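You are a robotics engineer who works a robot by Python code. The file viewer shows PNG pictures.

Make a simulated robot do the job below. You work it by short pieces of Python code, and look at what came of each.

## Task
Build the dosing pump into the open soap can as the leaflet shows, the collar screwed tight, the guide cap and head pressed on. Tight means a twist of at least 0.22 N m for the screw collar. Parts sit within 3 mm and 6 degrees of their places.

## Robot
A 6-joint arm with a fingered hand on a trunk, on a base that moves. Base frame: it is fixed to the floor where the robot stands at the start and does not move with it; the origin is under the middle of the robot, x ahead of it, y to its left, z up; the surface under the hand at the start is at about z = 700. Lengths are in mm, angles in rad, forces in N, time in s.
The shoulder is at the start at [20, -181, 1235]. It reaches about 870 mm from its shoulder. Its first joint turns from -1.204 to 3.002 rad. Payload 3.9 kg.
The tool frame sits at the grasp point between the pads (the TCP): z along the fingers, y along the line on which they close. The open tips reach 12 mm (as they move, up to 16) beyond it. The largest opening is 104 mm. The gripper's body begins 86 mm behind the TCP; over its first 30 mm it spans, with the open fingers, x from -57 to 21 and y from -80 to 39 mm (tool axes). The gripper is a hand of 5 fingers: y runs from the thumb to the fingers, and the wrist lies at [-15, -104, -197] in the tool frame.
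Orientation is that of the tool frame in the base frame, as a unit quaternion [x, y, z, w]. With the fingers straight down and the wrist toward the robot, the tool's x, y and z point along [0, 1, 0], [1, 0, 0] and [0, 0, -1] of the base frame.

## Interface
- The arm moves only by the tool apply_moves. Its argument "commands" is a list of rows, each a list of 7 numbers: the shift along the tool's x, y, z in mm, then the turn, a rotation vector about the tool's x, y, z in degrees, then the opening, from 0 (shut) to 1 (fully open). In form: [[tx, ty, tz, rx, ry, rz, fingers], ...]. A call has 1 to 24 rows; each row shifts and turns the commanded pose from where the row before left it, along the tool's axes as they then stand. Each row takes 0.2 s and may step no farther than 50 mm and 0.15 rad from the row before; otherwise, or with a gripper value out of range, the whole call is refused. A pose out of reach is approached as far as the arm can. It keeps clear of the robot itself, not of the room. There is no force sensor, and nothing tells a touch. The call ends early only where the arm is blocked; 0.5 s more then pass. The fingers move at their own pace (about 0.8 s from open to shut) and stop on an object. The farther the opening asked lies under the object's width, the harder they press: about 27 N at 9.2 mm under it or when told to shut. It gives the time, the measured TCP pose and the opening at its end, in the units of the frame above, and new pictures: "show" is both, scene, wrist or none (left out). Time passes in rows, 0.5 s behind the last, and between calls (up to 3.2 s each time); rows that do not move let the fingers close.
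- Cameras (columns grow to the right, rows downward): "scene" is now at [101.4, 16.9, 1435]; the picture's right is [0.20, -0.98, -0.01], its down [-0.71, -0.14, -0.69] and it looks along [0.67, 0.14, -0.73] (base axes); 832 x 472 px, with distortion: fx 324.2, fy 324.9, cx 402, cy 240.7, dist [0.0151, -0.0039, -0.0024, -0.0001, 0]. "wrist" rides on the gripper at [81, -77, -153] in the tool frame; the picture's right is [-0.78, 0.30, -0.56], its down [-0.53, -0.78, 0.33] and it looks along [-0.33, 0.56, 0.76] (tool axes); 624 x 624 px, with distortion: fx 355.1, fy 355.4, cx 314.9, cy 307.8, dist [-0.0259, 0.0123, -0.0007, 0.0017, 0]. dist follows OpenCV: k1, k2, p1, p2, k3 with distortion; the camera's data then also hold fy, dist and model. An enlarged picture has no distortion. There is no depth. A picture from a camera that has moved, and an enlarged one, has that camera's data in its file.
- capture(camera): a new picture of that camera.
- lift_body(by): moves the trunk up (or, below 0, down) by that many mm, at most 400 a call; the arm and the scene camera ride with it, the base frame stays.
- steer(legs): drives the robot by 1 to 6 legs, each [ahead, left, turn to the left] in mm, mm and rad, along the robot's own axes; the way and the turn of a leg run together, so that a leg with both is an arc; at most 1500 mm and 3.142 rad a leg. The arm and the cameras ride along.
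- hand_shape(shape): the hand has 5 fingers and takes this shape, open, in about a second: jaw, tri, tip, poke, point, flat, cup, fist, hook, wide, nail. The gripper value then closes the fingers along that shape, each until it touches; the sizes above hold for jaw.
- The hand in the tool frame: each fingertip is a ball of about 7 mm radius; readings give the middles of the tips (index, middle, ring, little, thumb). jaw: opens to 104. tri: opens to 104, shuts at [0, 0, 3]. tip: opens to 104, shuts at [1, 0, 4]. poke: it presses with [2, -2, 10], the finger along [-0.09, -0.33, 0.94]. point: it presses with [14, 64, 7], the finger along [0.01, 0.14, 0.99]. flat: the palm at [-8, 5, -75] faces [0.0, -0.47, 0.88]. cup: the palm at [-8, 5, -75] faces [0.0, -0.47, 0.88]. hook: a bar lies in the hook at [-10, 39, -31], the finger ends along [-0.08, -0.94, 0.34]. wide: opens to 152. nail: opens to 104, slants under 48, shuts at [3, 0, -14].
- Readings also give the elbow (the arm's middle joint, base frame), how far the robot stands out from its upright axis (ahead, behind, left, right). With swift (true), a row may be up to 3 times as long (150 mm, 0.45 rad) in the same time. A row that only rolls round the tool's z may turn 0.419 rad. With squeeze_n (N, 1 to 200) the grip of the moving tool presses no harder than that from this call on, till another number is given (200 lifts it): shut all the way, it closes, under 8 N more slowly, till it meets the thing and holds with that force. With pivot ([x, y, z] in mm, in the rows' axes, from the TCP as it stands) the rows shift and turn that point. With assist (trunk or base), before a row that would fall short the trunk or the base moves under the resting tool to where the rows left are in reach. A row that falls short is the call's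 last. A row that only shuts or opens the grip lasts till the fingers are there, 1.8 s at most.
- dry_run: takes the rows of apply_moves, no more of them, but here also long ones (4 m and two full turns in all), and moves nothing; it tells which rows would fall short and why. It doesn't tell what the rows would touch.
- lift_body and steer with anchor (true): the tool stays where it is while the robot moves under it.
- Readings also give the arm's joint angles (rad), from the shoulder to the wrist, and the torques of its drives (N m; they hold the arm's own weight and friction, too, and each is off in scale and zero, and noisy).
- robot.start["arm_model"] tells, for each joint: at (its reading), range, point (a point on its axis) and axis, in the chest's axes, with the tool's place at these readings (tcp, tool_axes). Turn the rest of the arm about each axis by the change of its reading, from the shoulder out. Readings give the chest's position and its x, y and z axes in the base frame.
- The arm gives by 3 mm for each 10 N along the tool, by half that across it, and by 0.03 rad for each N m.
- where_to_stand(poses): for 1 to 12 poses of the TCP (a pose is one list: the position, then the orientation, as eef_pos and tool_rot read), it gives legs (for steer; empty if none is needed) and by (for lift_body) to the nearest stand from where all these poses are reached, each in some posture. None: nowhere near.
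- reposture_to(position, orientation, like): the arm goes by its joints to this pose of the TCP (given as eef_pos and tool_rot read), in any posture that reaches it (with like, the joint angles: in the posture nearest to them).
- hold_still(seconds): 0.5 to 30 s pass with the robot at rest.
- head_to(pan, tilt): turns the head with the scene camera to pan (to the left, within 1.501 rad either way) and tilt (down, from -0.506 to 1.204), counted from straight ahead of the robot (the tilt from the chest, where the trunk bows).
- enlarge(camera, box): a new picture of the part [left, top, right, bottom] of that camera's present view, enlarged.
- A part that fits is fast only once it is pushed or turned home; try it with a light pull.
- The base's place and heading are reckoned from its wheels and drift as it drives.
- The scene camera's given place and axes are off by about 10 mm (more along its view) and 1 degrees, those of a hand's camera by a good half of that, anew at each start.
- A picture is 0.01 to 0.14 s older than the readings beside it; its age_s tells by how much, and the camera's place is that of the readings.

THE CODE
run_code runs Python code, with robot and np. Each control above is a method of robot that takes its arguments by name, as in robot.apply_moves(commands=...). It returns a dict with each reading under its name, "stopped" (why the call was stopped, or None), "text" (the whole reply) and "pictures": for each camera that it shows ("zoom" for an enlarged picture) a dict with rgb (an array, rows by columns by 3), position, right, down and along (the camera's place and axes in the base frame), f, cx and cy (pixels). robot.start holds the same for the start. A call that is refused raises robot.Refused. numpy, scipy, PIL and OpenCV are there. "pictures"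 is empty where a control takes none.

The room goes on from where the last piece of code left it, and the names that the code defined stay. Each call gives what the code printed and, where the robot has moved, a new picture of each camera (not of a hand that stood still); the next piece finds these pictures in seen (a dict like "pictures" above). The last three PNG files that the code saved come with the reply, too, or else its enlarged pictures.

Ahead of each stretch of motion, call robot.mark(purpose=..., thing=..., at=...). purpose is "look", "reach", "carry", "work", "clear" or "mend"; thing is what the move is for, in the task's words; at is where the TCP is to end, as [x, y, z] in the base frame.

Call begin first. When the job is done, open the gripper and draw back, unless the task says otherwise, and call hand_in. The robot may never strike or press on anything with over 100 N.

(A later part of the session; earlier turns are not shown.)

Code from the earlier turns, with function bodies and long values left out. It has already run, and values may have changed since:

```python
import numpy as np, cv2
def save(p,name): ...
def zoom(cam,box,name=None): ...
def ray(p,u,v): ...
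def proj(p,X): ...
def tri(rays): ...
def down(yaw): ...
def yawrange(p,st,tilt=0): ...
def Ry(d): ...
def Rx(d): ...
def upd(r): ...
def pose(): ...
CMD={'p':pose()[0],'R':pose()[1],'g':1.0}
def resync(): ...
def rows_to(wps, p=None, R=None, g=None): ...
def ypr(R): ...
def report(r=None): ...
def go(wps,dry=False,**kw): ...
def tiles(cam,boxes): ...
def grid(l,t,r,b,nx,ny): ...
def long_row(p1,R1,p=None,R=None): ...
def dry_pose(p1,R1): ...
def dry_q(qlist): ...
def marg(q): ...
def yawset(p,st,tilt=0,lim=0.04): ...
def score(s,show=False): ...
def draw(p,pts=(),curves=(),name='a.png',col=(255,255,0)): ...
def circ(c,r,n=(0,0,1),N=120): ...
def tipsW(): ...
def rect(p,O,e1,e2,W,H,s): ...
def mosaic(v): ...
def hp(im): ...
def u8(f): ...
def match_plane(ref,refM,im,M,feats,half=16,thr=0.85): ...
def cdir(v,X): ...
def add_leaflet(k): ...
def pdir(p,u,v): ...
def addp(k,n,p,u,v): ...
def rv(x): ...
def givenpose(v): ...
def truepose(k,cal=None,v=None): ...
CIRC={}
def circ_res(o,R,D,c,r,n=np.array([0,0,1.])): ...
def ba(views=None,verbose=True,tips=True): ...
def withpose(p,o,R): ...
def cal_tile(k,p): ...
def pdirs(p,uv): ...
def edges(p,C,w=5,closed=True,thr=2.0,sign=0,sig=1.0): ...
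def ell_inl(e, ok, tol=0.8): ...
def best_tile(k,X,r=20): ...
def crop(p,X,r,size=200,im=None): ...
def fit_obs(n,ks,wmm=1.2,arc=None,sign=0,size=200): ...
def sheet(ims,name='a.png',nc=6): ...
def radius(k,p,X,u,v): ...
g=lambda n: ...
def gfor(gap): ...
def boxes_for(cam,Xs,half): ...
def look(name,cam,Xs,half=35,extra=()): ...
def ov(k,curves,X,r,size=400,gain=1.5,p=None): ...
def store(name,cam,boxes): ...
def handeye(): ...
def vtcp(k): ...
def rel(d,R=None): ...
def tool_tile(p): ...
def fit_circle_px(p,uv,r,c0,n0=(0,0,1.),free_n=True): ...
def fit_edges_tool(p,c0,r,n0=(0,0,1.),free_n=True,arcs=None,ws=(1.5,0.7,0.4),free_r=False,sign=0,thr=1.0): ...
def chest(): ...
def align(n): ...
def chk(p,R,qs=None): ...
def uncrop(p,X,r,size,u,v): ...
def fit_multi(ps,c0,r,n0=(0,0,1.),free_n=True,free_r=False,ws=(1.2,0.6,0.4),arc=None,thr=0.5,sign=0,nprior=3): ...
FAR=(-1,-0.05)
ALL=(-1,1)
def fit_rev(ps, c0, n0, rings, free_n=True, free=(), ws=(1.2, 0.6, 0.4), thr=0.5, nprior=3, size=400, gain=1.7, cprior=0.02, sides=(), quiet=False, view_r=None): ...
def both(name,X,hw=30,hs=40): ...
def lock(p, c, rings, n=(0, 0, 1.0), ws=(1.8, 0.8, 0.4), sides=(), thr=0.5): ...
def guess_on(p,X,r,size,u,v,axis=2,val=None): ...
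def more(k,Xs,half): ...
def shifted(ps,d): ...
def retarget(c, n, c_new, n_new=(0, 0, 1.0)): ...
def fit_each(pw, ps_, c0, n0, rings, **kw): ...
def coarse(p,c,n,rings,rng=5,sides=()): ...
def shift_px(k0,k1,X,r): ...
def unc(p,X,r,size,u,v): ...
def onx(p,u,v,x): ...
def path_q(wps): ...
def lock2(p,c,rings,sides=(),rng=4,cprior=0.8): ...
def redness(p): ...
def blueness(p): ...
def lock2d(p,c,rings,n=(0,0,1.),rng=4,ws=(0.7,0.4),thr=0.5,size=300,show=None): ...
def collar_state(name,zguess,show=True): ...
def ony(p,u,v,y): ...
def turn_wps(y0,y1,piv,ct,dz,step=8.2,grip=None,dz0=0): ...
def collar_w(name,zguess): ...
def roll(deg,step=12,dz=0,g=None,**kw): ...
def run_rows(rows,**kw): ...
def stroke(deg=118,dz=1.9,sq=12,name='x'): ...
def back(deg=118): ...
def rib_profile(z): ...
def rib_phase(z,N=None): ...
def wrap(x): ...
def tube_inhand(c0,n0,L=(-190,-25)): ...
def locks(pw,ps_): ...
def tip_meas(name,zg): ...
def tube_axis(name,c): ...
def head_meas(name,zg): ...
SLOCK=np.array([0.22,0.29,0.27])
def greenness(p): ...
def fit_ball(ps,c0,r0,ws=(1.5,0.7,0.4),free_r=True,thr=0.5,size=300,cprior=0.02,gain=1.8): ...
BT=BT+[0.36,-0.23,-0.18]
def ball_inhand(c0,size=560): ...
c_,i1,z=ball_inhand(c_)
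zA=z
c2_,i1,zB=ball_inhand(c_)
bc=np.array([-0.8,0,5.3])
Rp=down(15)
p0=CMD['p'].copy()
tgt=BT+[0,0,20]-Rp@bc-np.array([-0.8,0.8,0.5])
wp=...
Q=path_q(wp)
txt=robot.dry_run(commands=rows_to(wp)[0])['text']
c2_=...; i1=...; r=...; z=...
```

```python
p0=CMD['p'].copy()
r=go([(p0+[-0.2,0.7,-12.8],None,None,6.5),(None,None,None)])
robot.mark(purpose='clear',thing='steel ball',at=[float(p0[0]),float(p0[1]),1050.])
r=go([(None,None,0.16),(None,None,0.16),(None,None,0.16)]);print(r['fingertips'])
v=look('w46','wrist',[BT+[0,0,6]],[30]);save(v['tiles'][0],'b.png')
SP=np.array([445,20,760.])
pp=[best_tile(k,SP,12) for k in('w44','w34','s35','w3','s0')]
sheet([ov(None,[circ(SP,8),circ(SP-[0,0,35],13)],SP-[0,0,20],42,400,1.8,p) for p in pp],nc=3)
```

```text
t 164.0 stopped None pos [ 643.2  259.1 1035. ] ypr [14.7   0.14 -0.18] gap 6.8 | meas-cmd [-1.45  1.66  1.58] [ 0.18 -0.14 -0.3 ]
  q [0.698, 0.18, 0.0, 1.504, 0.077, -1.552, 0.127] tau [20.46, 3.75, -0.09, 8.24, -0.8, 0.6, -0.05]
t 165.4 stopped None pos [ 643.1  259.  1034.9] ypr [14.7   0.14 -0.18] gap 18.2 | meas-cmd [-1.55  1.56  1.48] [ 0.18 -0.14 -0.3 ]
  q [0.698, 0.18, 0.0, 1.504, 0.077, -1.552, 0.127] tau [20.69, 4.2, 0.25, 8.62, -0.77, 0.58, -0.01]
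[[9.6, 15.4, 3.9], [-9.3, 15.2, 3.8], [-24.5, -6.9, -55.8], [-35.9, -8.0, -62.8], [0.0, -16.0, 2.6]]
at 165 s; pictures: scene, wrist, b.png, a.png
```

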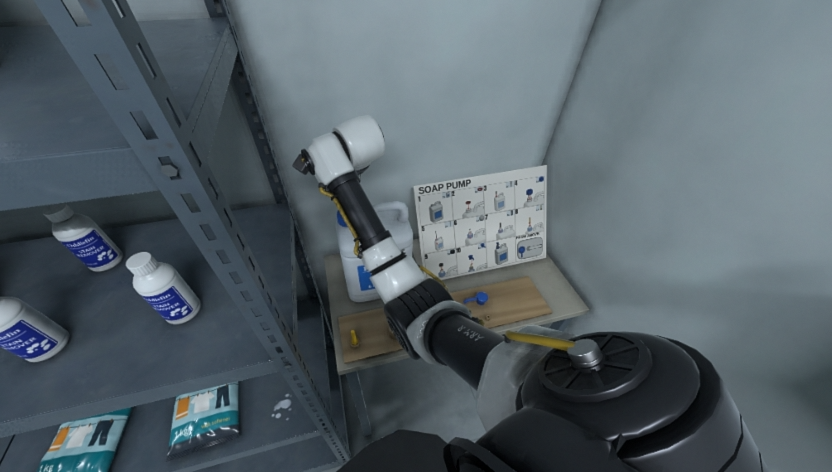

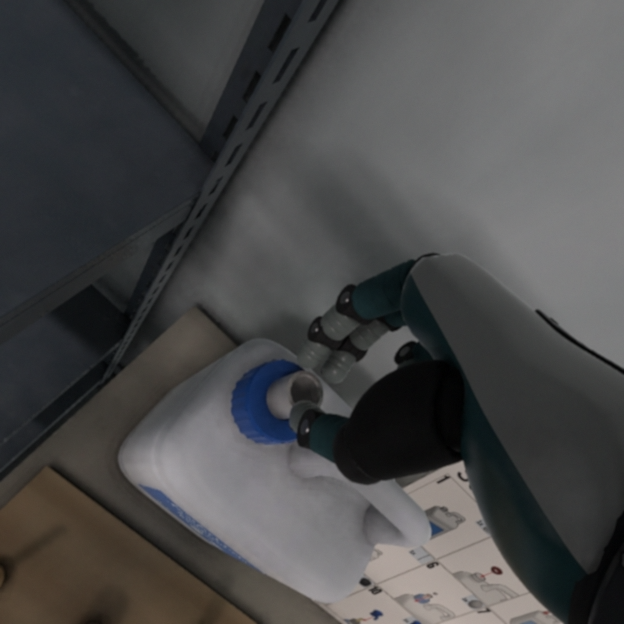

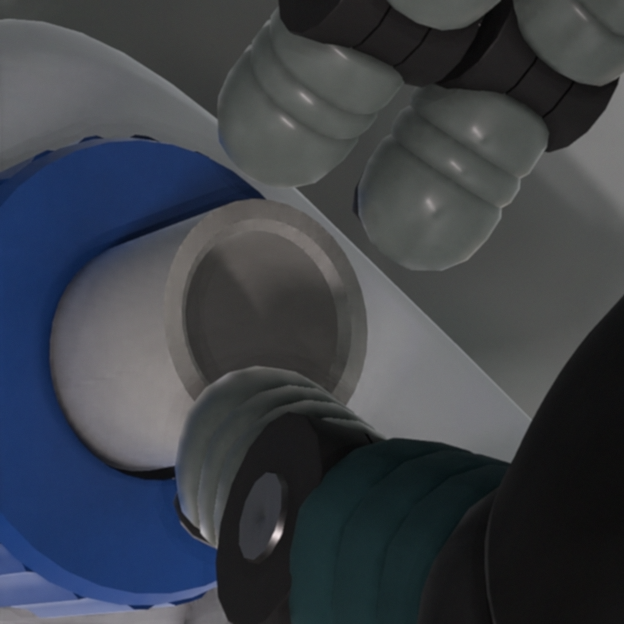

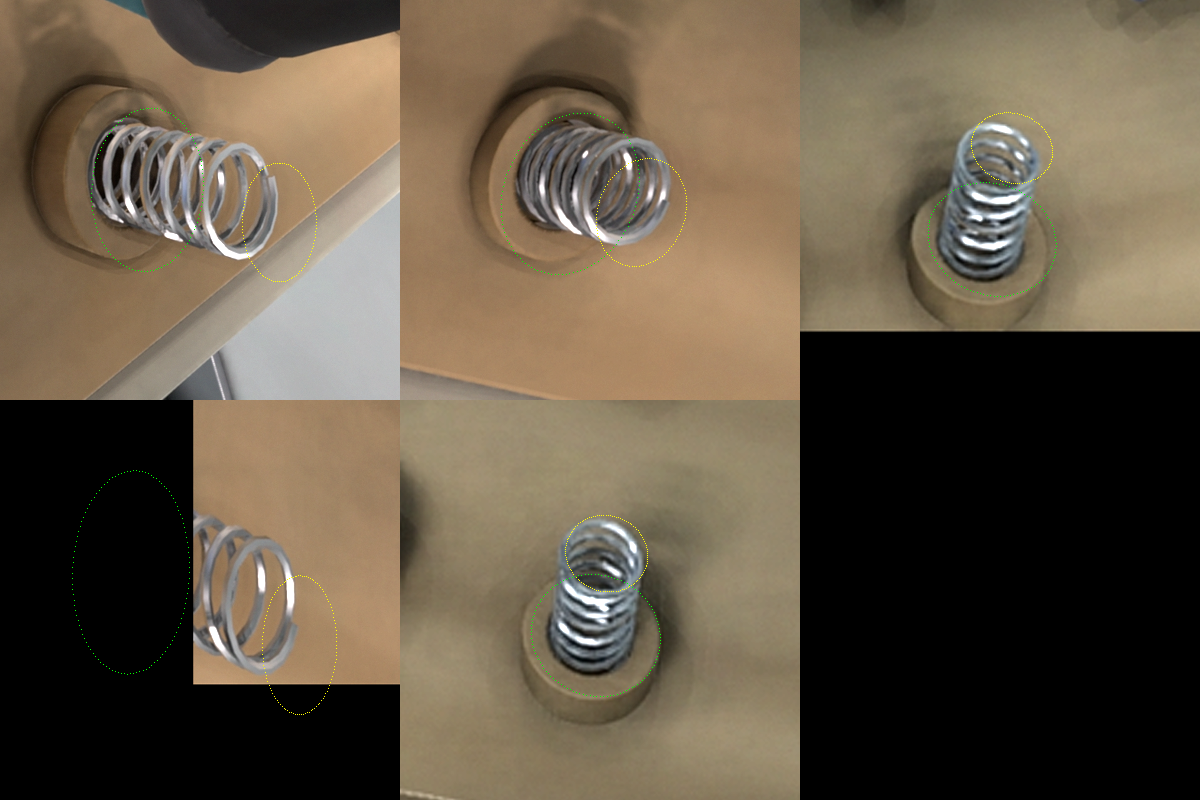

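```python
X0=SP-[0,0,20]
sp,e=tri([unc(p,X0,42,400,*uv) for p,uv in zip(pp,[(240,200),(228,190),(198,156),(258,205),(201,156)])]);print(sp,e)
hb,e=tri([unc(p,X0,42,400,*uv) for p,uv in zip([pp[0],pp[1],pp[2],pp[4]],[(128,173),(160,172),(183,245),(192,238)])]);print('holder top',hb,e)
SPR=[[0,8.2,ALL]]
c,n,fr,ims=fit_rev(pp[:4],sp,[0,0,1],[[0,8.2,FAR]],free_n=False,free=[('r',0,1)],ws=(1,0.5),size=300);SP=c.copy();sheet(ims,'b.png',nc=4)
robot.mark(purpose='reach',thing='spring',at=[float(SP[0]),float(SP[1]),750.])
wpA=[((643,247,1052),down(8),None,25),((630,160,1064),down(-36),0.3,40,8.3)]
r=go(wpA)
v=look('w47','wrist',[BT+[0,0,-20]],[20]);pw=cal_tile('w47',v['tiles'][0]);print('camera',pw['position']-BT)
sheet([ov(None,[circ(BT,12),circ(BT-[0,0,83],8.2)],BT+[0,0,-20],22,500,2.2,pw)],nc=1)
```

```text
[447.54  21.   752.7 ] [0.1, 0.4, 0.2, 0.6, 0.3]
holder top [447.06  20.63 719.3 ] [0.5, 0.8, 0.2, 0.2]
fit [447.4   21.08 751.91] n [0.0, 0.0, 1.0] free [8.38] rms 0.63 inl 159 / 188
t 167.3 stopped None pos [ 629.2  160.9 1064.7] ypr [-35.9    0.21   0.15] gap 31.9 | meas-cmd [-0.8  0.9  0.7] [0.26 0.   0.1 ]
  q [0.726, 0.208, 0.0, 1.482, -0.365, -1.794, 0.794] tau [20.78, 4.17, -0.23, 8.0, -1.08, 0.39, 0.04]
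camera [-23.41  14.16 199.05]
at 167 s; pictures: scene, wrist, b.png, a.png
```

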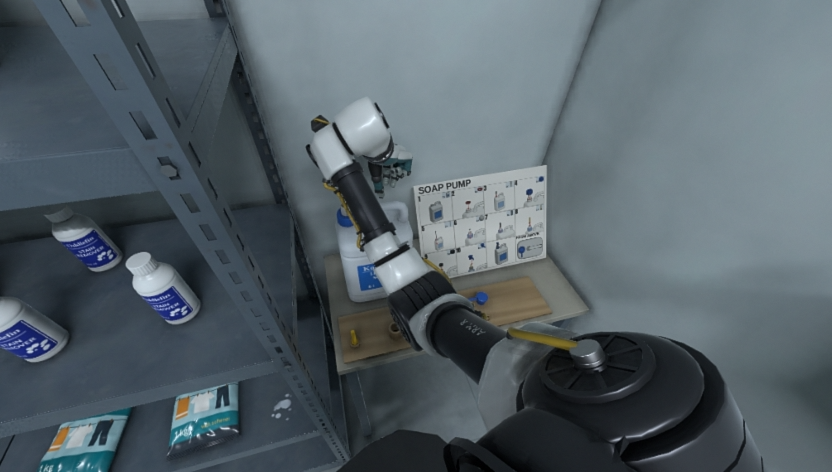

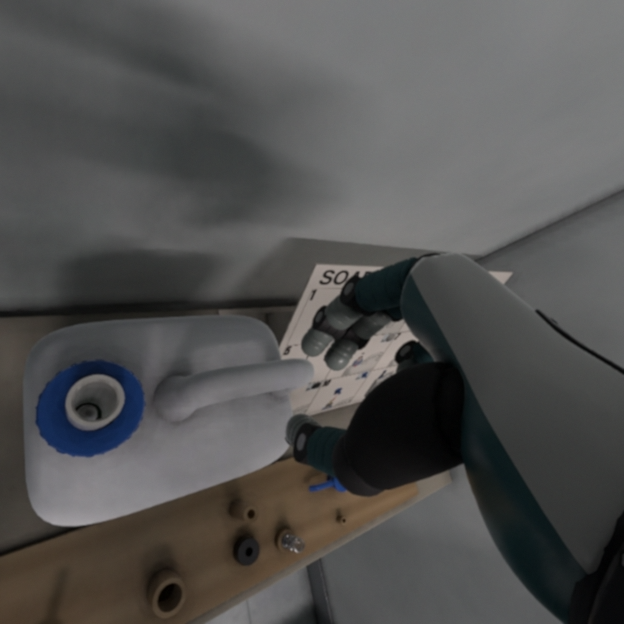

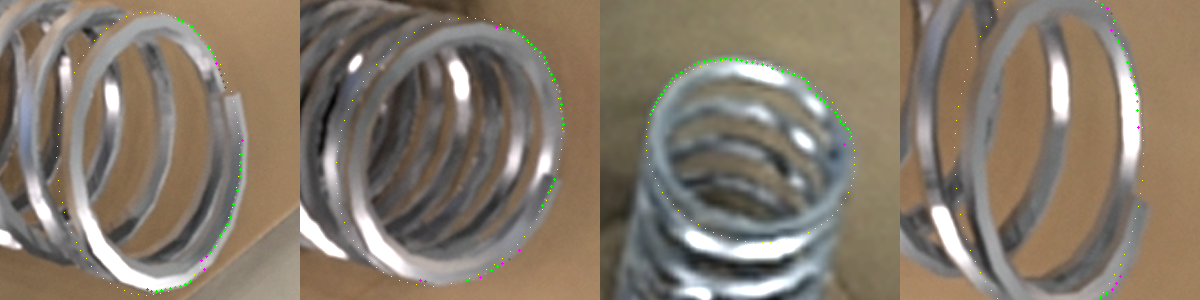

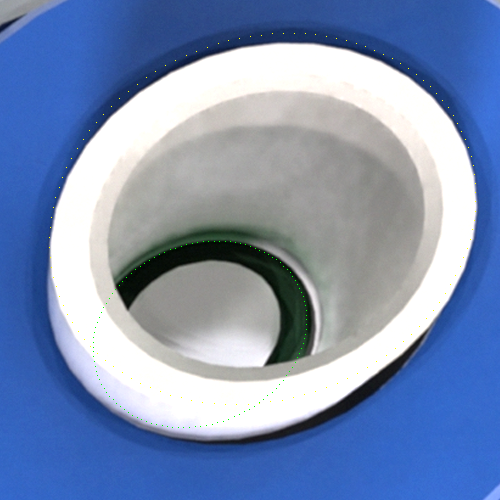

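```python
SP=np.array([447.5,21.0,752.6]);Rs=down(-25)
wpB=[((560,85,985),down(-32),None,45),((485,38,850),down(-27),None,45),(SP+[0,0,26]-[-0.8,2,0],Rs,0.31,36)]
Q=path_q(wpB);print(len(Q),Q[:,4].max(),Q[:,9].max(),Q[:,10].min())
txt=robot.dry_run(commands=rows_to(wpB)[0])['text'];print(txt[:50])
r=go(wpB);print(r['fingertips'])
v=look('w48','wrist',[SP-[0,0,18]],[34]);pw=cal_tile('w48',v['tiles'][0]);more('w48',[CIRC['capI'][:3]],[30])
def greyness(p):
    f=p['rgb'].astype(np.float32);x=np.clip(255-(f[...,0]-f[...,2])/(f[...,0]+f[...,2]+10)*900,0,255)
    q={k:v for k,v in p.items() if not k.startswith('_sm')};q['rgb']=np.repeat(x[...,None],3,2).astype(np.uint8);return q
qc,i1=lock2d(cal_tile('w48',v['tiles'][1]),CIRC['capI'][:3],[[0,5.3,(0.0,1)],[0,14.7,(-1,-0.2)]],rng=2)
qw=shifted([pw],qc['position']-pw['position'])[0]
sheet([ov(None,[circ(SP,8),circ(SP-[0,0,15],8),circ(SP-[0,0,33],8),circ(SP-[0,0,33],13.5)],SP-[0,0,18],32,620,2,pw),cv2.resize(i1,(620,620))],nc=2)
```

```text
10 0.5484442381481739 1.785344526740214e-11 0.22753458534126136
every row is in reach
fingertips at the last pose,
t 170.5 stopped None pos [445.5  19.6 777.5] ypr [-25.07   0.22   0.13] gap 32.9 | meas-cmd [-2.8  0.6 -1.1] [ 0.25  0.03 -0.07]
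  q [-0.318, 0.497, 0.0, 1.737, -0.117, -1.061, 1.155] tau [4.89, 9.79, 0.08, 8.0, -1.19, 0.08, -0.03]
[[8.4, 22.6, 3.8], [-9.1, 23.2, 3.6], [-24.5, -6.9, -55.8], [-36.1, -8.2, -61.6], [-0.1, -22.7, 3.0]]
lock [ 0.53 -0.36  0.18] inl 60 / 106
at 170 s; pictures: scene, wrist, a.png
```

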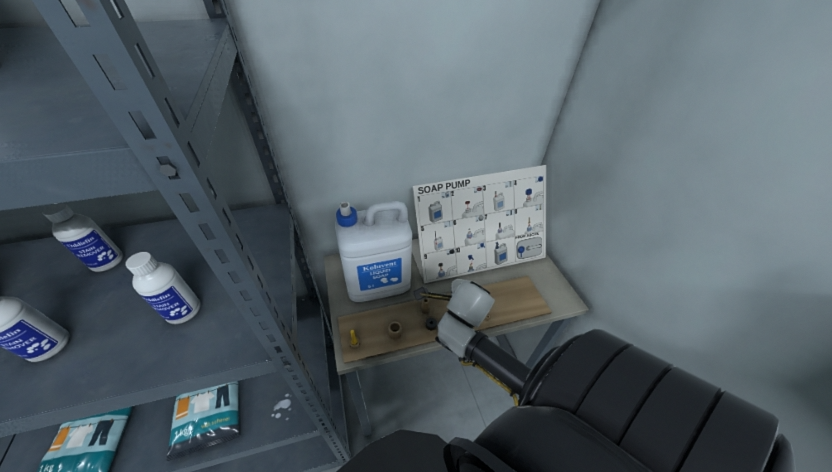

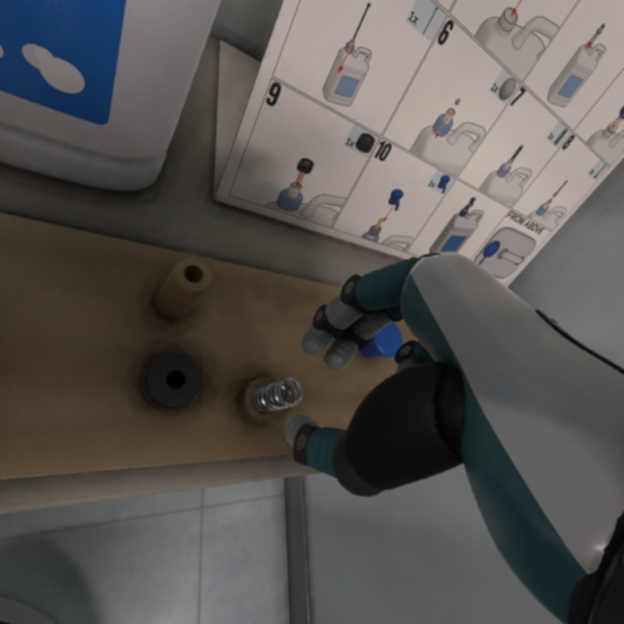

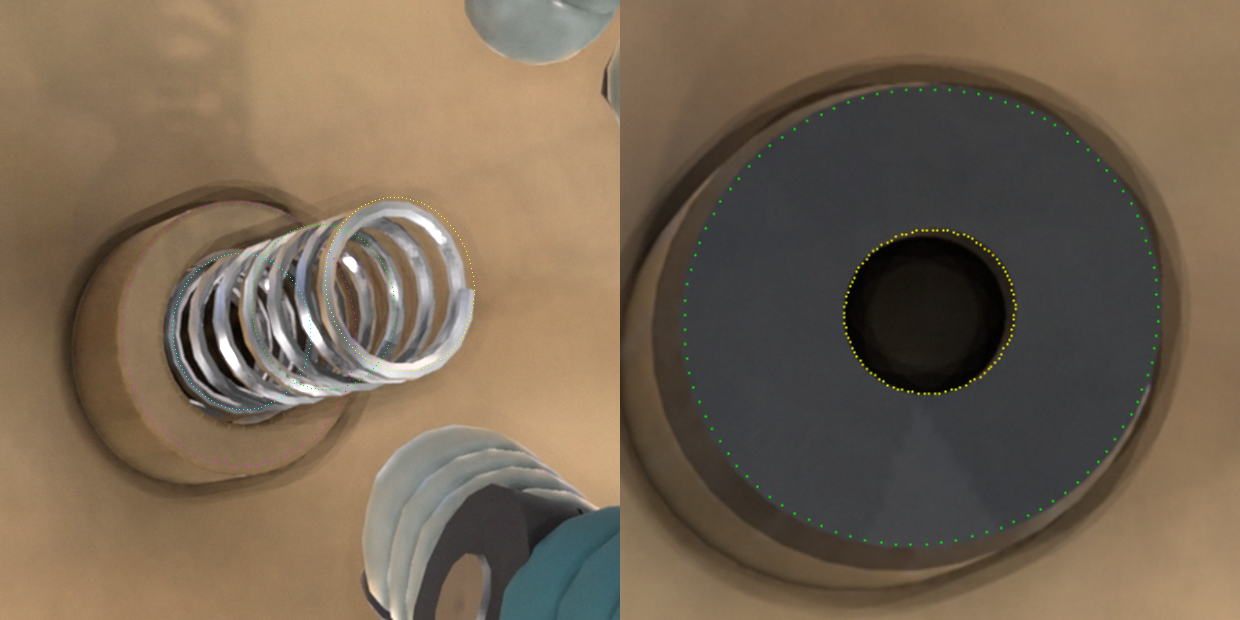

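```python
p,R=vtcp('w48');p=p+0.5*(qc['position']-pw['position'])
d=R.T@(SP+[0,0,-7.5]-p)-[0,-0.3,3.5];print(d)
r=go([(rel([d[0],d[1],d[2]-10]),None,None,20),(rel(d),None,0.26,10)])
r=go([(None,None,0.0)],squeeze_n=4);print(r['fingertips'])
z=tool_tile(zoom('wrist',[240,330,360,450]))
def spr_curves(c,n=(0,0,-1.),L=44): 
    n=np.array(n,float);return [circ(np.array(c)-k*n,8.1,n) for k in(0,L/2,L)]
sheet([ov(None,spr_curves([0,-0.3,-4]),[0,0,14],32,620,2,z)],nc=1)
```

```text
[ 1.64  0.77 28.34]
t 171.3 stopped None pos [449.9  21.9 748.9] ypr [-25.07   0.22   0.13] gap 28.1 | meas-cmd [ 0.21  1.74 -1.36] [ 0.25  0.03 -0.07]
  q [-0.276, 0.44, 0.0, 1.623, -0.164, -0.981, 1.14] tau [4.17, 9.05, -0.13, 8.21, -1.3, 0.19, 0.03]
t 172.7 stopped None pos [449.8  21.9 748.9] ypr [-25.07   0.22   0.13] gap 11.4 | meas-cmd [ 0.11  1.74 -1.36] [ 0.25  0.03 -0.07]
  q [-0.278, 0.44, 0.0, 1.623, -0.164, -0.981, 1.14] tau [4.62, 9.3, -0.02, 8.0, -1.17, 0.1, -0.04]
[[9.1, 6.7, 5.4], [-8.0, 12.5, 3.3], [-25.3, -7.0, -55.0], [-36.1, -8.2, -61.6], [0.8, -17.6, 3.5]]
at 173 s; pictures: scene, wrist, a.png
```

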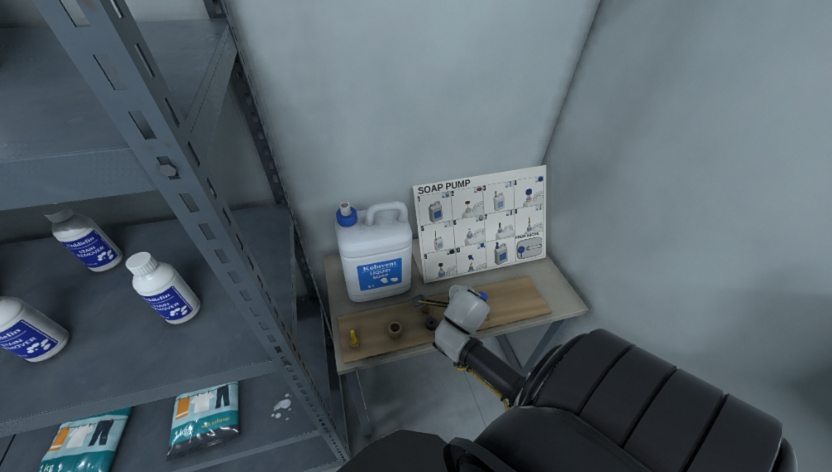

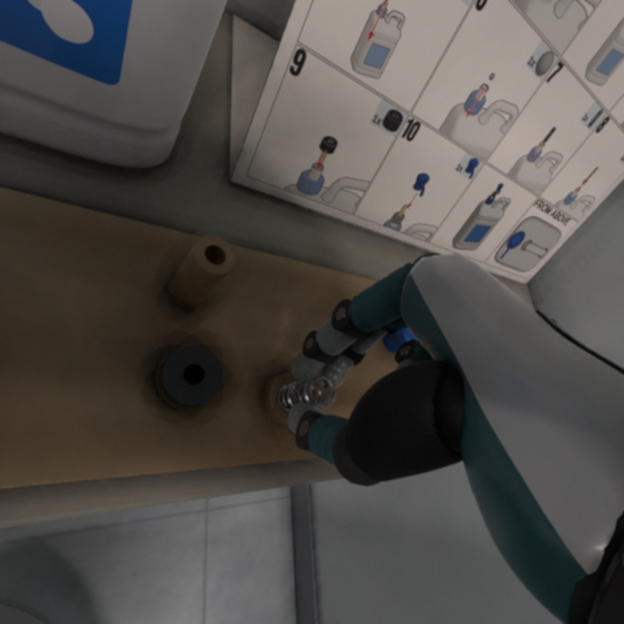

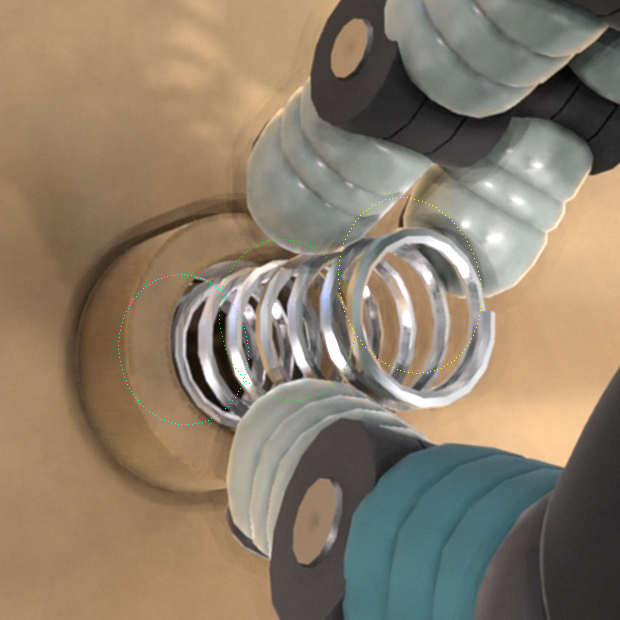

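```python
robot.mark(purpose='carry',thing='spring into the pump body',at=[644,257,1034])
r=go([(rel([-0.7,-1.0,0]),None,None,0.5),(rel([-0.7,-1.0,-15]),None,None,5),(rel([-0.7,-1.0,-40]),None,None,13)]);print(r['fingertips'])
z=tool_tile(zoom('wrist',[240,330,360,450]))
sheet([ov(None,spr_curves([-0.5,-1.5,-4]),[0,0,14],32,620,2,z)],nc=1)
```

```text
t 174.7 stopped None pos [449.3  20.3 787.9] ypr [-25.07   0.22   0.13] gap 9.7 | meas-cmd [ 0.81  0.35 -2.36] [ 0.25  0.03 -0.07]
  q [-0.319, 0.517, 0.0, 1.773, -0.098, -1.096, 1.157] tau [4.64, 10.09, 0.12, 8.05, -1.23, 0.06, -0.04]
[[7.9, 5.4, 3.0], [-9.2, 10.8, 3.7], [-24.7, -5.9, -60.5], [-37.2, -6.6, -65.6], [0.2, -15.0, 1.7]]
at 175 s; pictures: scene, wrist, a.png
```

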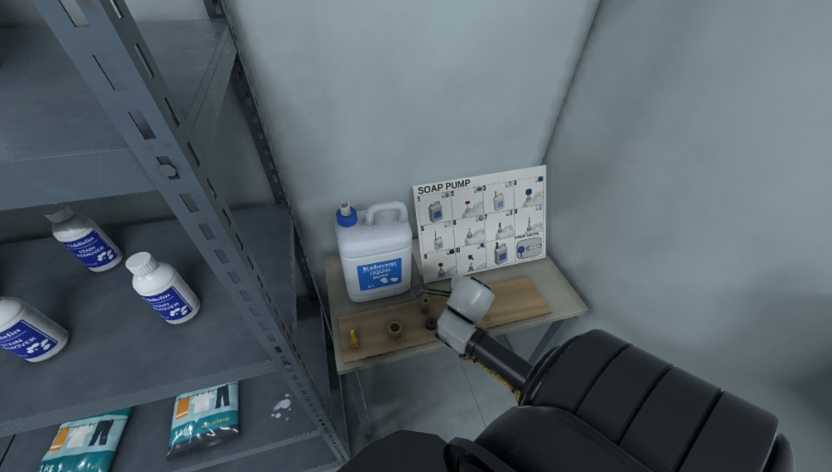

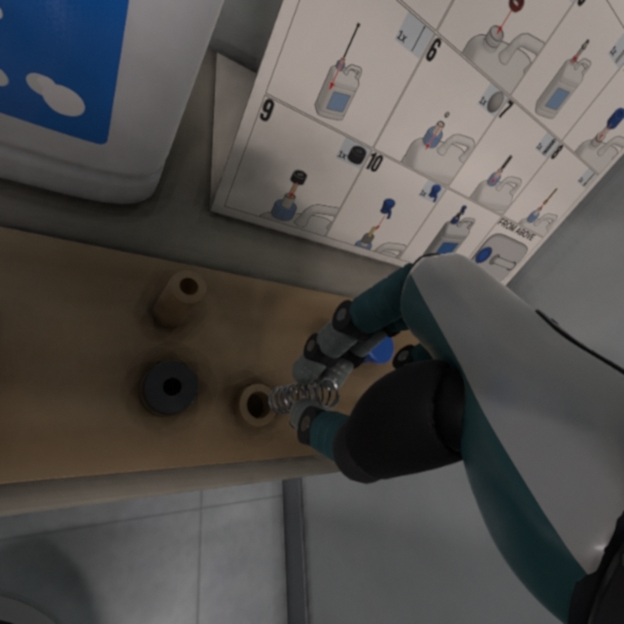

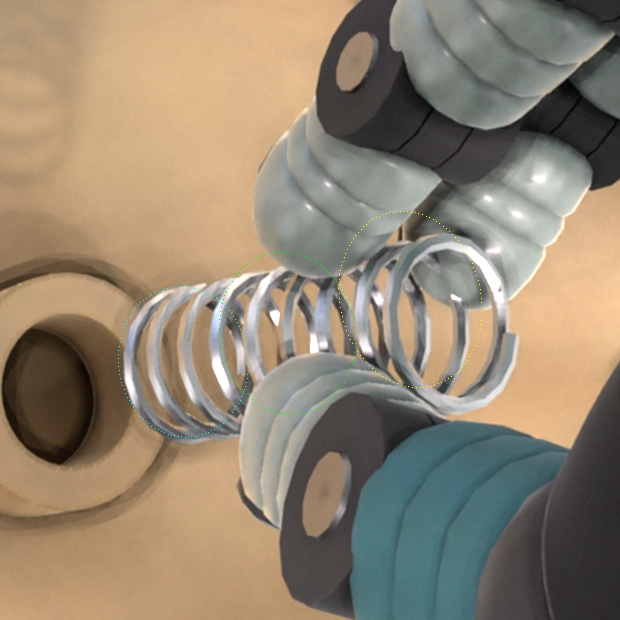

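```python
zA=z
r=upd(robot.hold_still(seconds=1.0));print(r['fingertips'])
zB=tool_tile(zoom('wrist',[240,330,360,450]))
sheet([ov(None,[],[0,0,14],32,620,2,x) for x in(zA,zB)],nc=2)
```

```text
[[7.9, 5.4, 3.0], [-9.2, 10.8, 3.7], [-24.7, -5.9, -60.5], [-37.2, -6.6, -65.6], [0.2, -15.0, 1.7]]
at 176 s; pictures: scene, wrist, a.png
```

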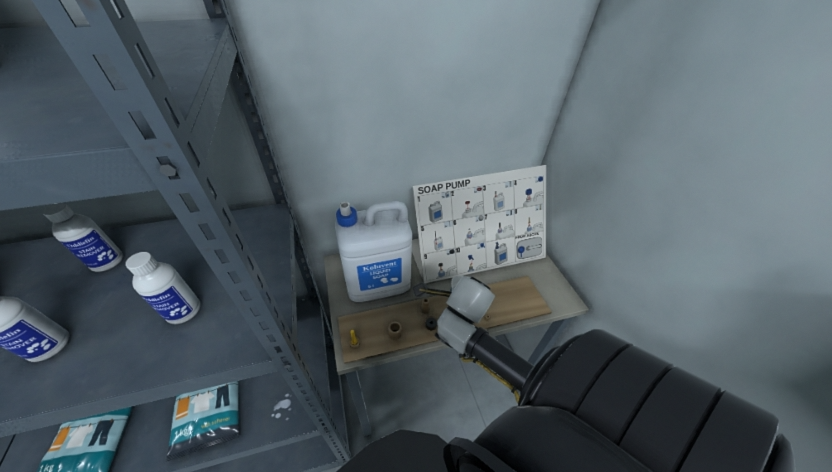

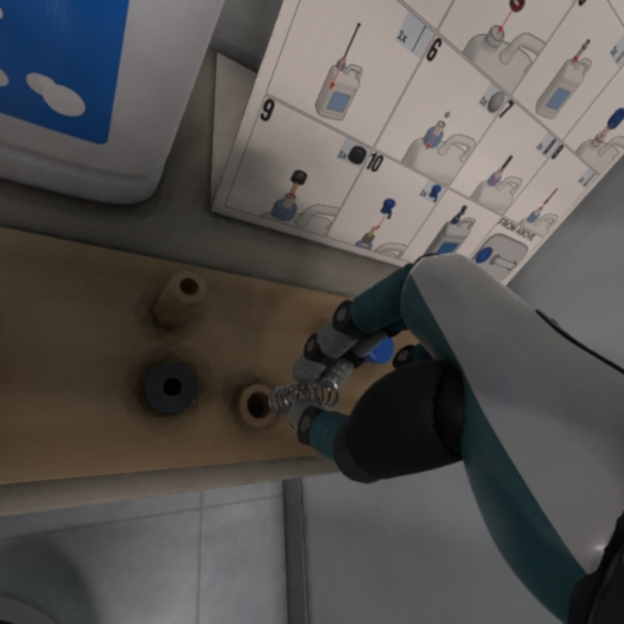

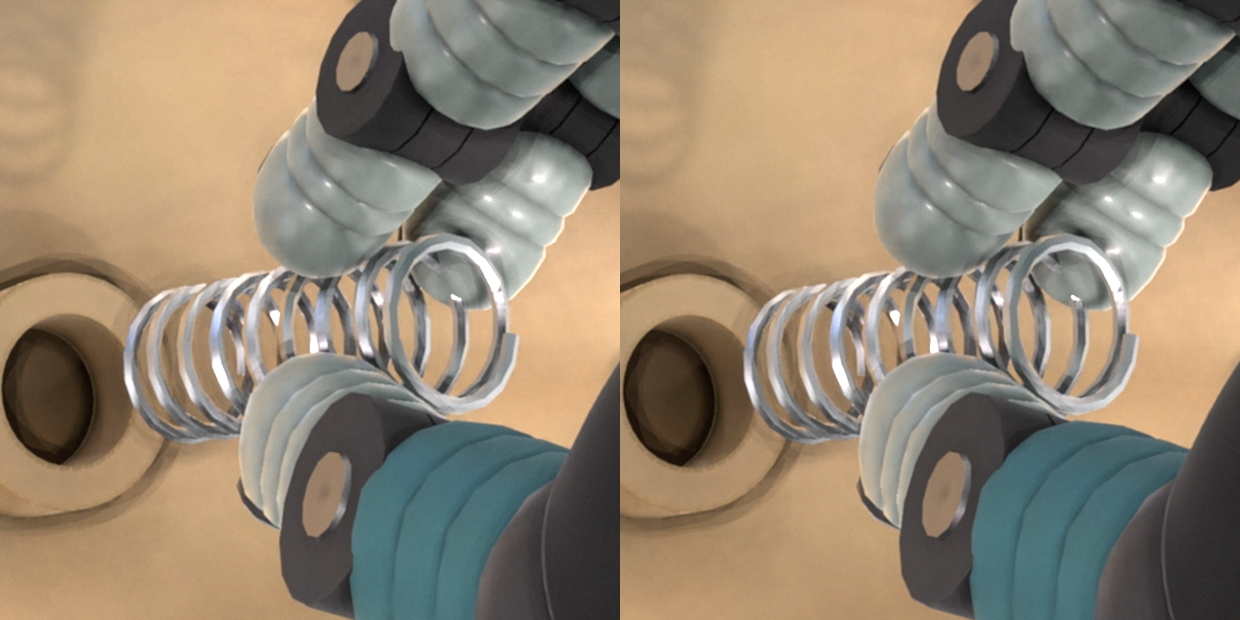

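```python
def ray_at_dist(o,d,X,L,far=True):
    w=o-X;b=w@d;disc=b*b-(w@w-L*L);return o+d*(-b+(1 if far else -1)*np.sqrt(max(disc,0)))
X0=np.array([0,0,14.])
st_=guess_on(zB,X0,32,620,450,323,val=-4.5);sb_=ray_at_dist(*unc(zB,X0,32,620,186,364),st_,43)
ns=(st_-sb_)/43;print(st_,sb_,ns)
Rp=down(66)@align(-ns)
tgt=BT+[0,0,55]-Rp@st_-np.array([-1.2,1.2,0.5])
wp=[((470,40,880),down(-15),None,42),((535,100,1010),down(10),None,42,8.3),((600,190,1085),down(40)@align(-0.5*ns+[0,0,0.5]),None,40,8.3),(tgt,Rp,None,25,8.3)]
Q=path_q(wp);print(len(Q),Q[:,4].max(),Q[:,9].max(),Q[:,10].min())
txt=robot.dry_run(commands=rows_to(wp)[0])['text'];print(txt[:50])
if 'every row' in txt and Q[:,4].max()<1.2:
    r=go(wp);print(r['fingertips'])
    pw,ps_=both('49',BT+[0,0,26],40,44)
    qw,i1=lock2d(pw,BT,[[0,12,ALL]],rng=3,thr=1);qs,i2=lock2d(ps_,BT,[[0,12,ALL]],rng=1,thr=1)
    p,R=vtcp('w49');tw_=p+R@st_+(qw['position']-pw['position']);nw=R@ns;print(tw_-BT,nw)
    sheet([ov(None,[circ(BT,12)]+spr_curves(tw_,nw,43),BT+[0,0,26],40,620,1.6,q) for q in(qw,qs)],nc=2)
```

```text
[-4.97 -1.94 -4.5 ] [-0.08 -2.4  38.22] [-0.11  0.01 -0.99]
15 0.8864626175415424 1.756043777202422e-11 0.31191794017873
every row is in reach
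fingertips at the last pose,
t 179.2 stopped None pos [ 640.6  257.9 1071.5] ypr [65.99 -6.72 -0.96] gap 6.7 | meas-cmd [-1.63 -1.29  0.59] [ 0.23 -0.31  0.07]
  q [0.819, 0.353, 0.0, 1.445, 0.686, -1.682, -0.665] tau [22.29, 5.52, -0.05, 8.22, -0.14, 0.45, -0.03]
[[8.6, 5.1, 4.0], [-9.2, 10.8, 3.7], [-24.9, -6.5, -61.9], [-36.6, -7.1, -67.7], [-0.2, -14.9, 2.9]]
lock [0.52 0.79 0.44] inl 87 / 101
lock [0.33 0.21 0.4 ] inl 68 / 73
[ 0.95 -1.69 54.84] [-0.01 -0.    1.  ]
at 179 s; pictures: scene, wrist, a.png
```

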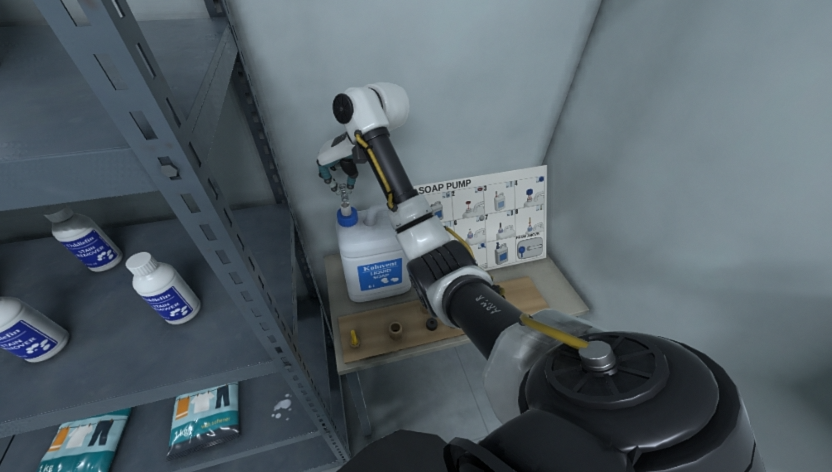

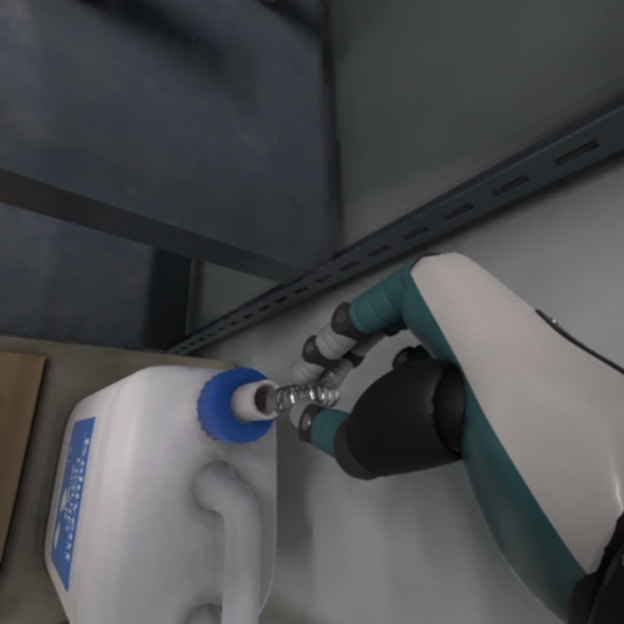

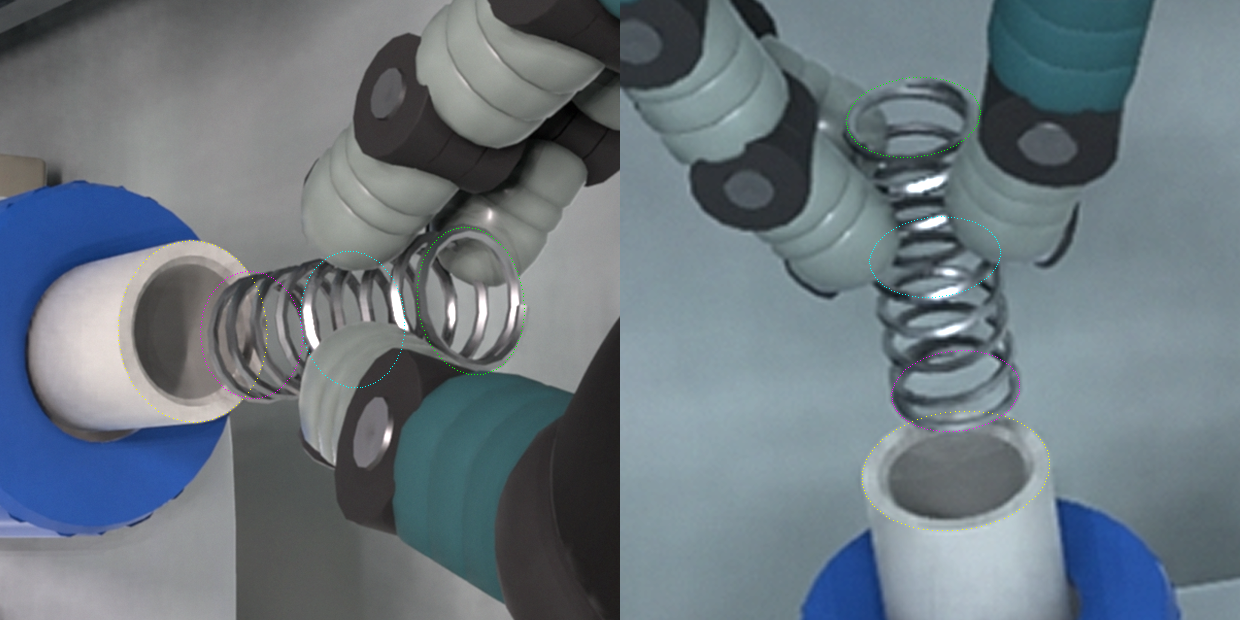

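```python
X0=BT+[0,0,26]
sb_w,e=tri([unc(qw,X0,40,620,262,337),unc(qs,X0,40,620,955-620,389)]);print('bottom',sb_w-BT,e)
st_w,e=tri([unc(qw,X0,40,620,471,298),unc(qs,X0,40,620,914-620,118)]);print('top',st_w-BT,e)
nw=(st_w-sb_w)/np.linalg.norm(st_w-sb_w);print(nw,np.linalg.norm(st_w-sb_w))
c,n,fr,ims=fit_rev([qw,qs],sb_w,nw,[[0,8.0,(0.2,1)]],free_n=False,ws=(0.8,0.5),size=400,view_r=16,cprior=0.3);print(c-BT);sheet(ims,nc=2)
```

```text
bottom [ 4.47 -1.63  9.49] [0.0, 0.0]
top [ 0.69 -1.65 54.91] [0.1, 0.1]
[-0.08 -0.    1.  ] 45.57162431550294
fit [ 649.99  255.24 1029.92] n [-0.083, -0.0, 0.997] free [] rms 0.33 inl 76 / 78
[ 5.73 -1.53  8.5 ]
at 179 s; pictures: a.png
```

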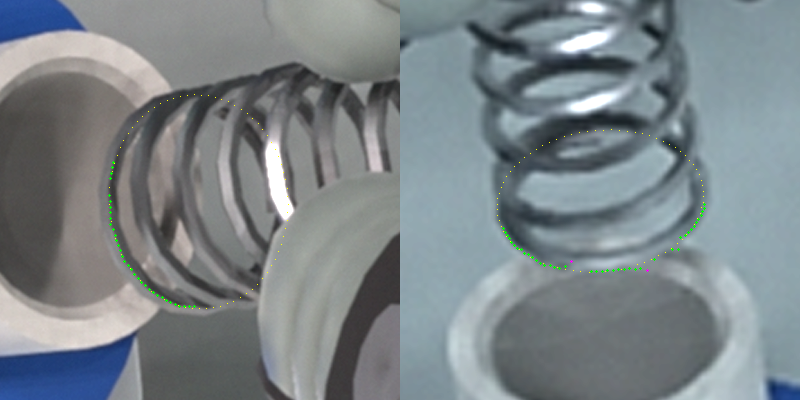

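```python
X1=BT+[1,-1.5,11]
a_=shifted(more('w49',[X1],[16]),qw['position']-pw['position'])[0];b_=shifted(more('s49',[X1],[16]),qs['position']-ps_['position'])[0]
def enh(im):
    lab=cv2.cvtColor(im,cv2.COLOR_RGB2LAB);lab[...,0]=cv2.createCLAHE(3.0,(4,4)).apply(lab[...,0]);return cv2.cvtColor(lab,cv2.COLOR_LAB2RGB)
ims=[]
for q in(a_,b_):
    im,M=crop(q,X1,15,620);im=enh(im)
    for C,col in((circ(tw_-43*nw*0-43*(R@ns),8.05,R@ns,90),(255,255,0)),):
        for uv in proj(q,C)@M[:,:2].T+M[:,2]: cv2.circle(im,(int(uv[0]),int(uv[1])),1,col,-1)
    ims.append(im)
sheet(ims,nc=2)
```

```text
at 179 s; pictures: a.png
```

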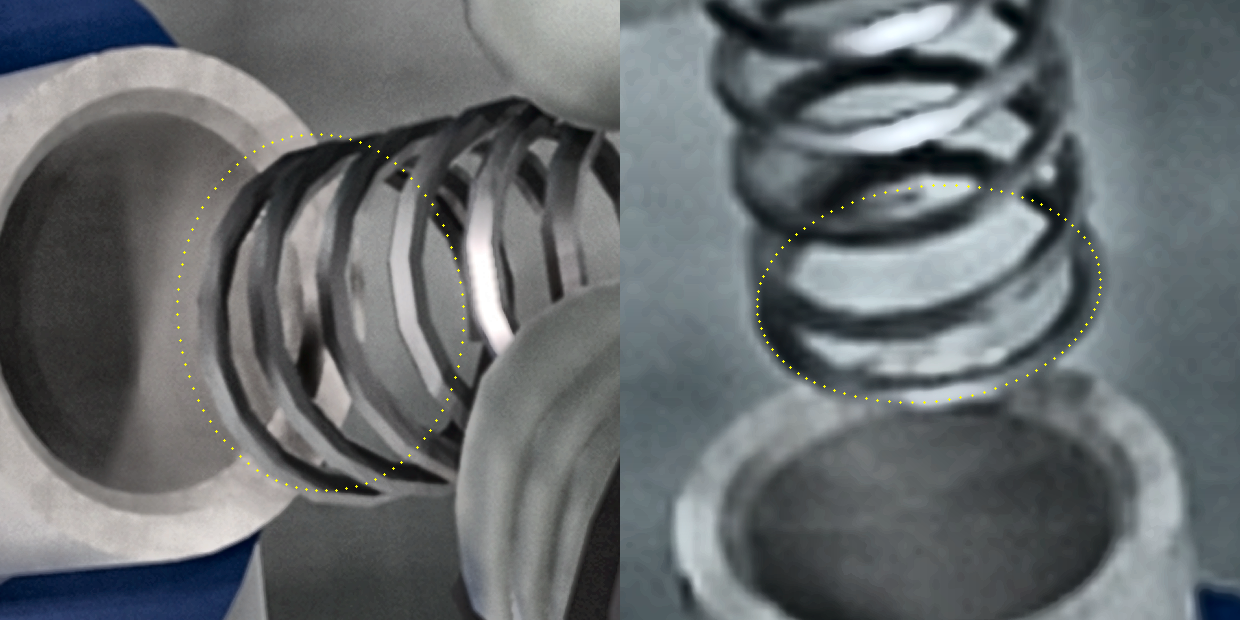

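```python
n0=np.array([-0.043,0.002,1]);n0/=np.linalg.norm(n0)
p1,R1=retarget(st_w,n0,BT+[0,0,46.5])
r=go([(p1,R1,None,4.5,1.5)])
pw,ps_=both('50',BT+[0,0,4],20,24)
qw,i1=lock2d(pw,BT,[[0,12,(-0.3,1)]],rng=3,thr=1);qs=shifted([ps_],np.array([0.33,0.21,0.4]))[0]
ims=[]
for q in(qw,qs):
    im,M=crop(q,BT+[0,0,3],17,620);im=enh(im)
    for C,col in((circ(BT+[0,0,2.5],8.05,N=90),(255,255,0)),(circ(BT,12,N=90),(0,255,0))):
        for uv in proj(q,C)@M[:,:2].T+M[:,2]: cv2.circle(im,(int(uv[0]),int(uv[1])),1,col,-1)
    ims.append(im)
sheet(ims,nc=2)
```

```text
t 180.6 stopped None pos [ 638.8  261.4 1064.1] ypr [65.97 -4.48  0.1 ] gap 6.0 | meas-cmd [-2.54  0.56  1.4 ] [ 0.07 -0.3  -0.07]
  q [0.833, 0.344, 0.0, 1.405, 0.691, -1.698, -0.66] tau [21.49, 5.92, -0.2, 8.61, -0.16, 0.41, 0.02]
lock [0.57 0.03 0.37] inl 57 / 66
at 181 s; pictures: scene, wrist, a.png
```

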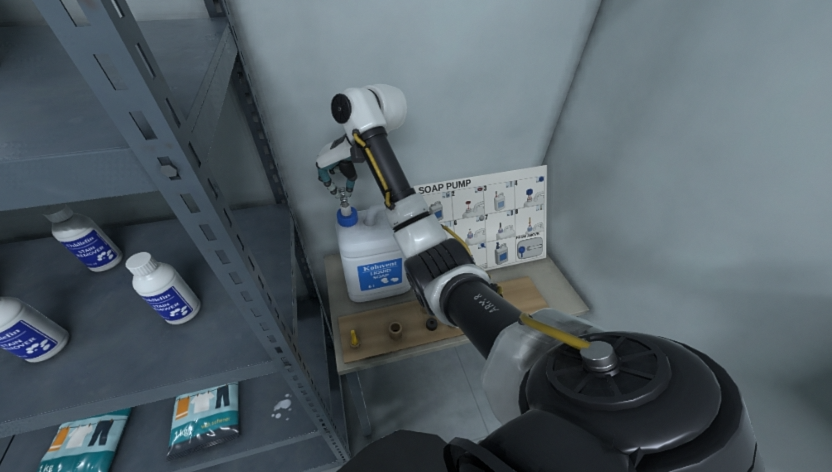

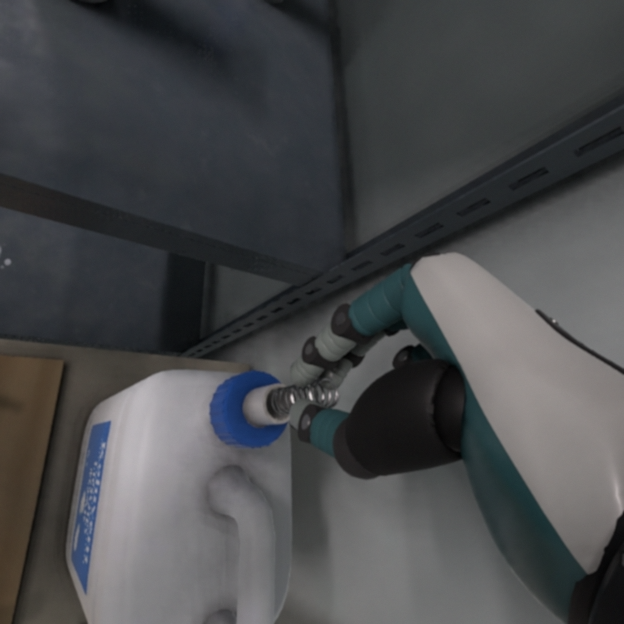

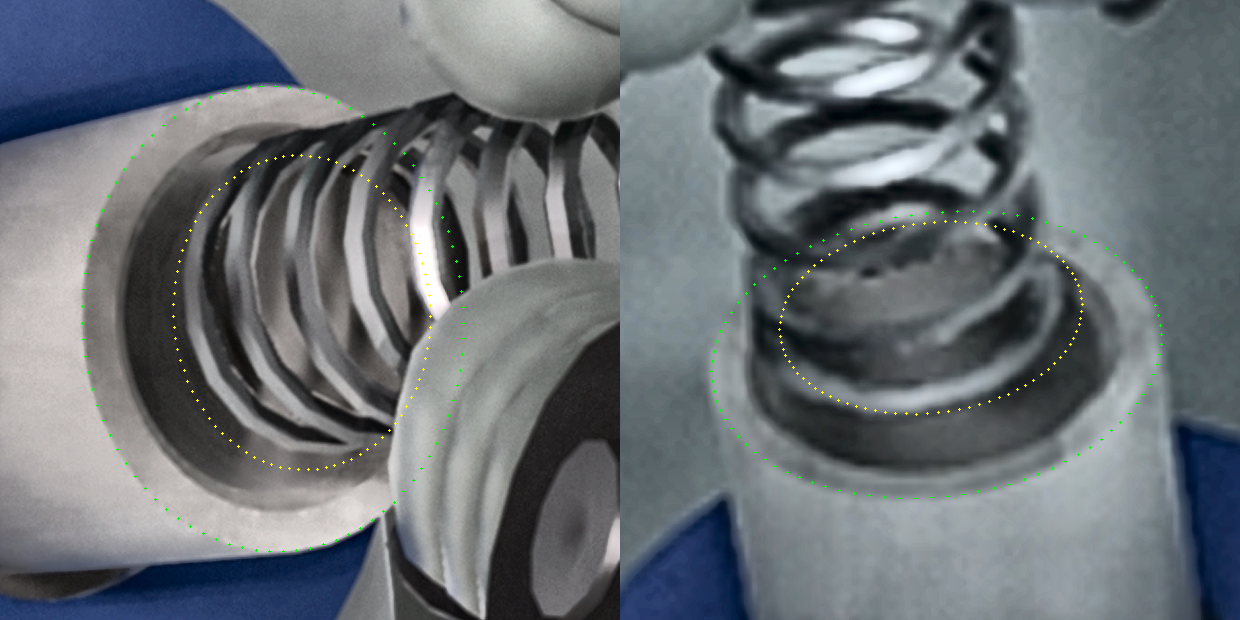

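```python
def off_px(qs_,X,r,size,Xp,duv):
    rs=[]
    for q,(du,dv) in zip(qs_,duv):
        _,M=crop(q,X,r,size);uv=proj(q,Xp)[0]+np.array([du,dv])/M[0,0];rs.append(ray(q,*uv))
    return tri(rs)
b_,e=off_px((qw,qs),BT+[0,0,3],17,620,BT+[0,0,2.5],[(13,-16),(-22,-4)]);print(b_-BT,e)
dxy=np.r_[-(b_-BT)[:2]*[0.7,1.0],0];p0=CMD['p'].copy()
r=go([(p0+dxy+[0,0,-0.5],None,None,4),(p0+dxy+[0,0,-8],None,None,2.6)])
pw,ps_=both('51',BT+[0,0,16],30,34)
sheet([ov(None,[circ(BT,12),circ(BT+[0,0,39],8.1)],BT+[0,0,16],30,560,1.6,q) for q in(pw,ps_)],nc=2);print(r['fingertips'])
```

```text
[1.17 1.01 2.01] [0.1, 0.1]
t 181.9 stopped None pos [ 637.4  261.2 1053.4] ypr [65.97 -4.48  0.1 ] gap 6.4 | meas-cmd [-3.12  1.36 -1.3 ] [ 0.07 -0.3  -0.07]
  q [0.815, 0.344, 0.0, 1.403, 0.691, -1.681, -0.665] tau [21.6, 5.42, -0.11, 8.59, -0.18, 0.5, 0.02]
[[8.6, 5.1, 4.0], [-9.2, 10.8, 3.7], [-24.9, -5.8, -60.5], [-37.1, -7.6, -67.1], [-0.2, -14.9, 2.9]]
at 182 s; pictures: scene, wrist, a.png
```

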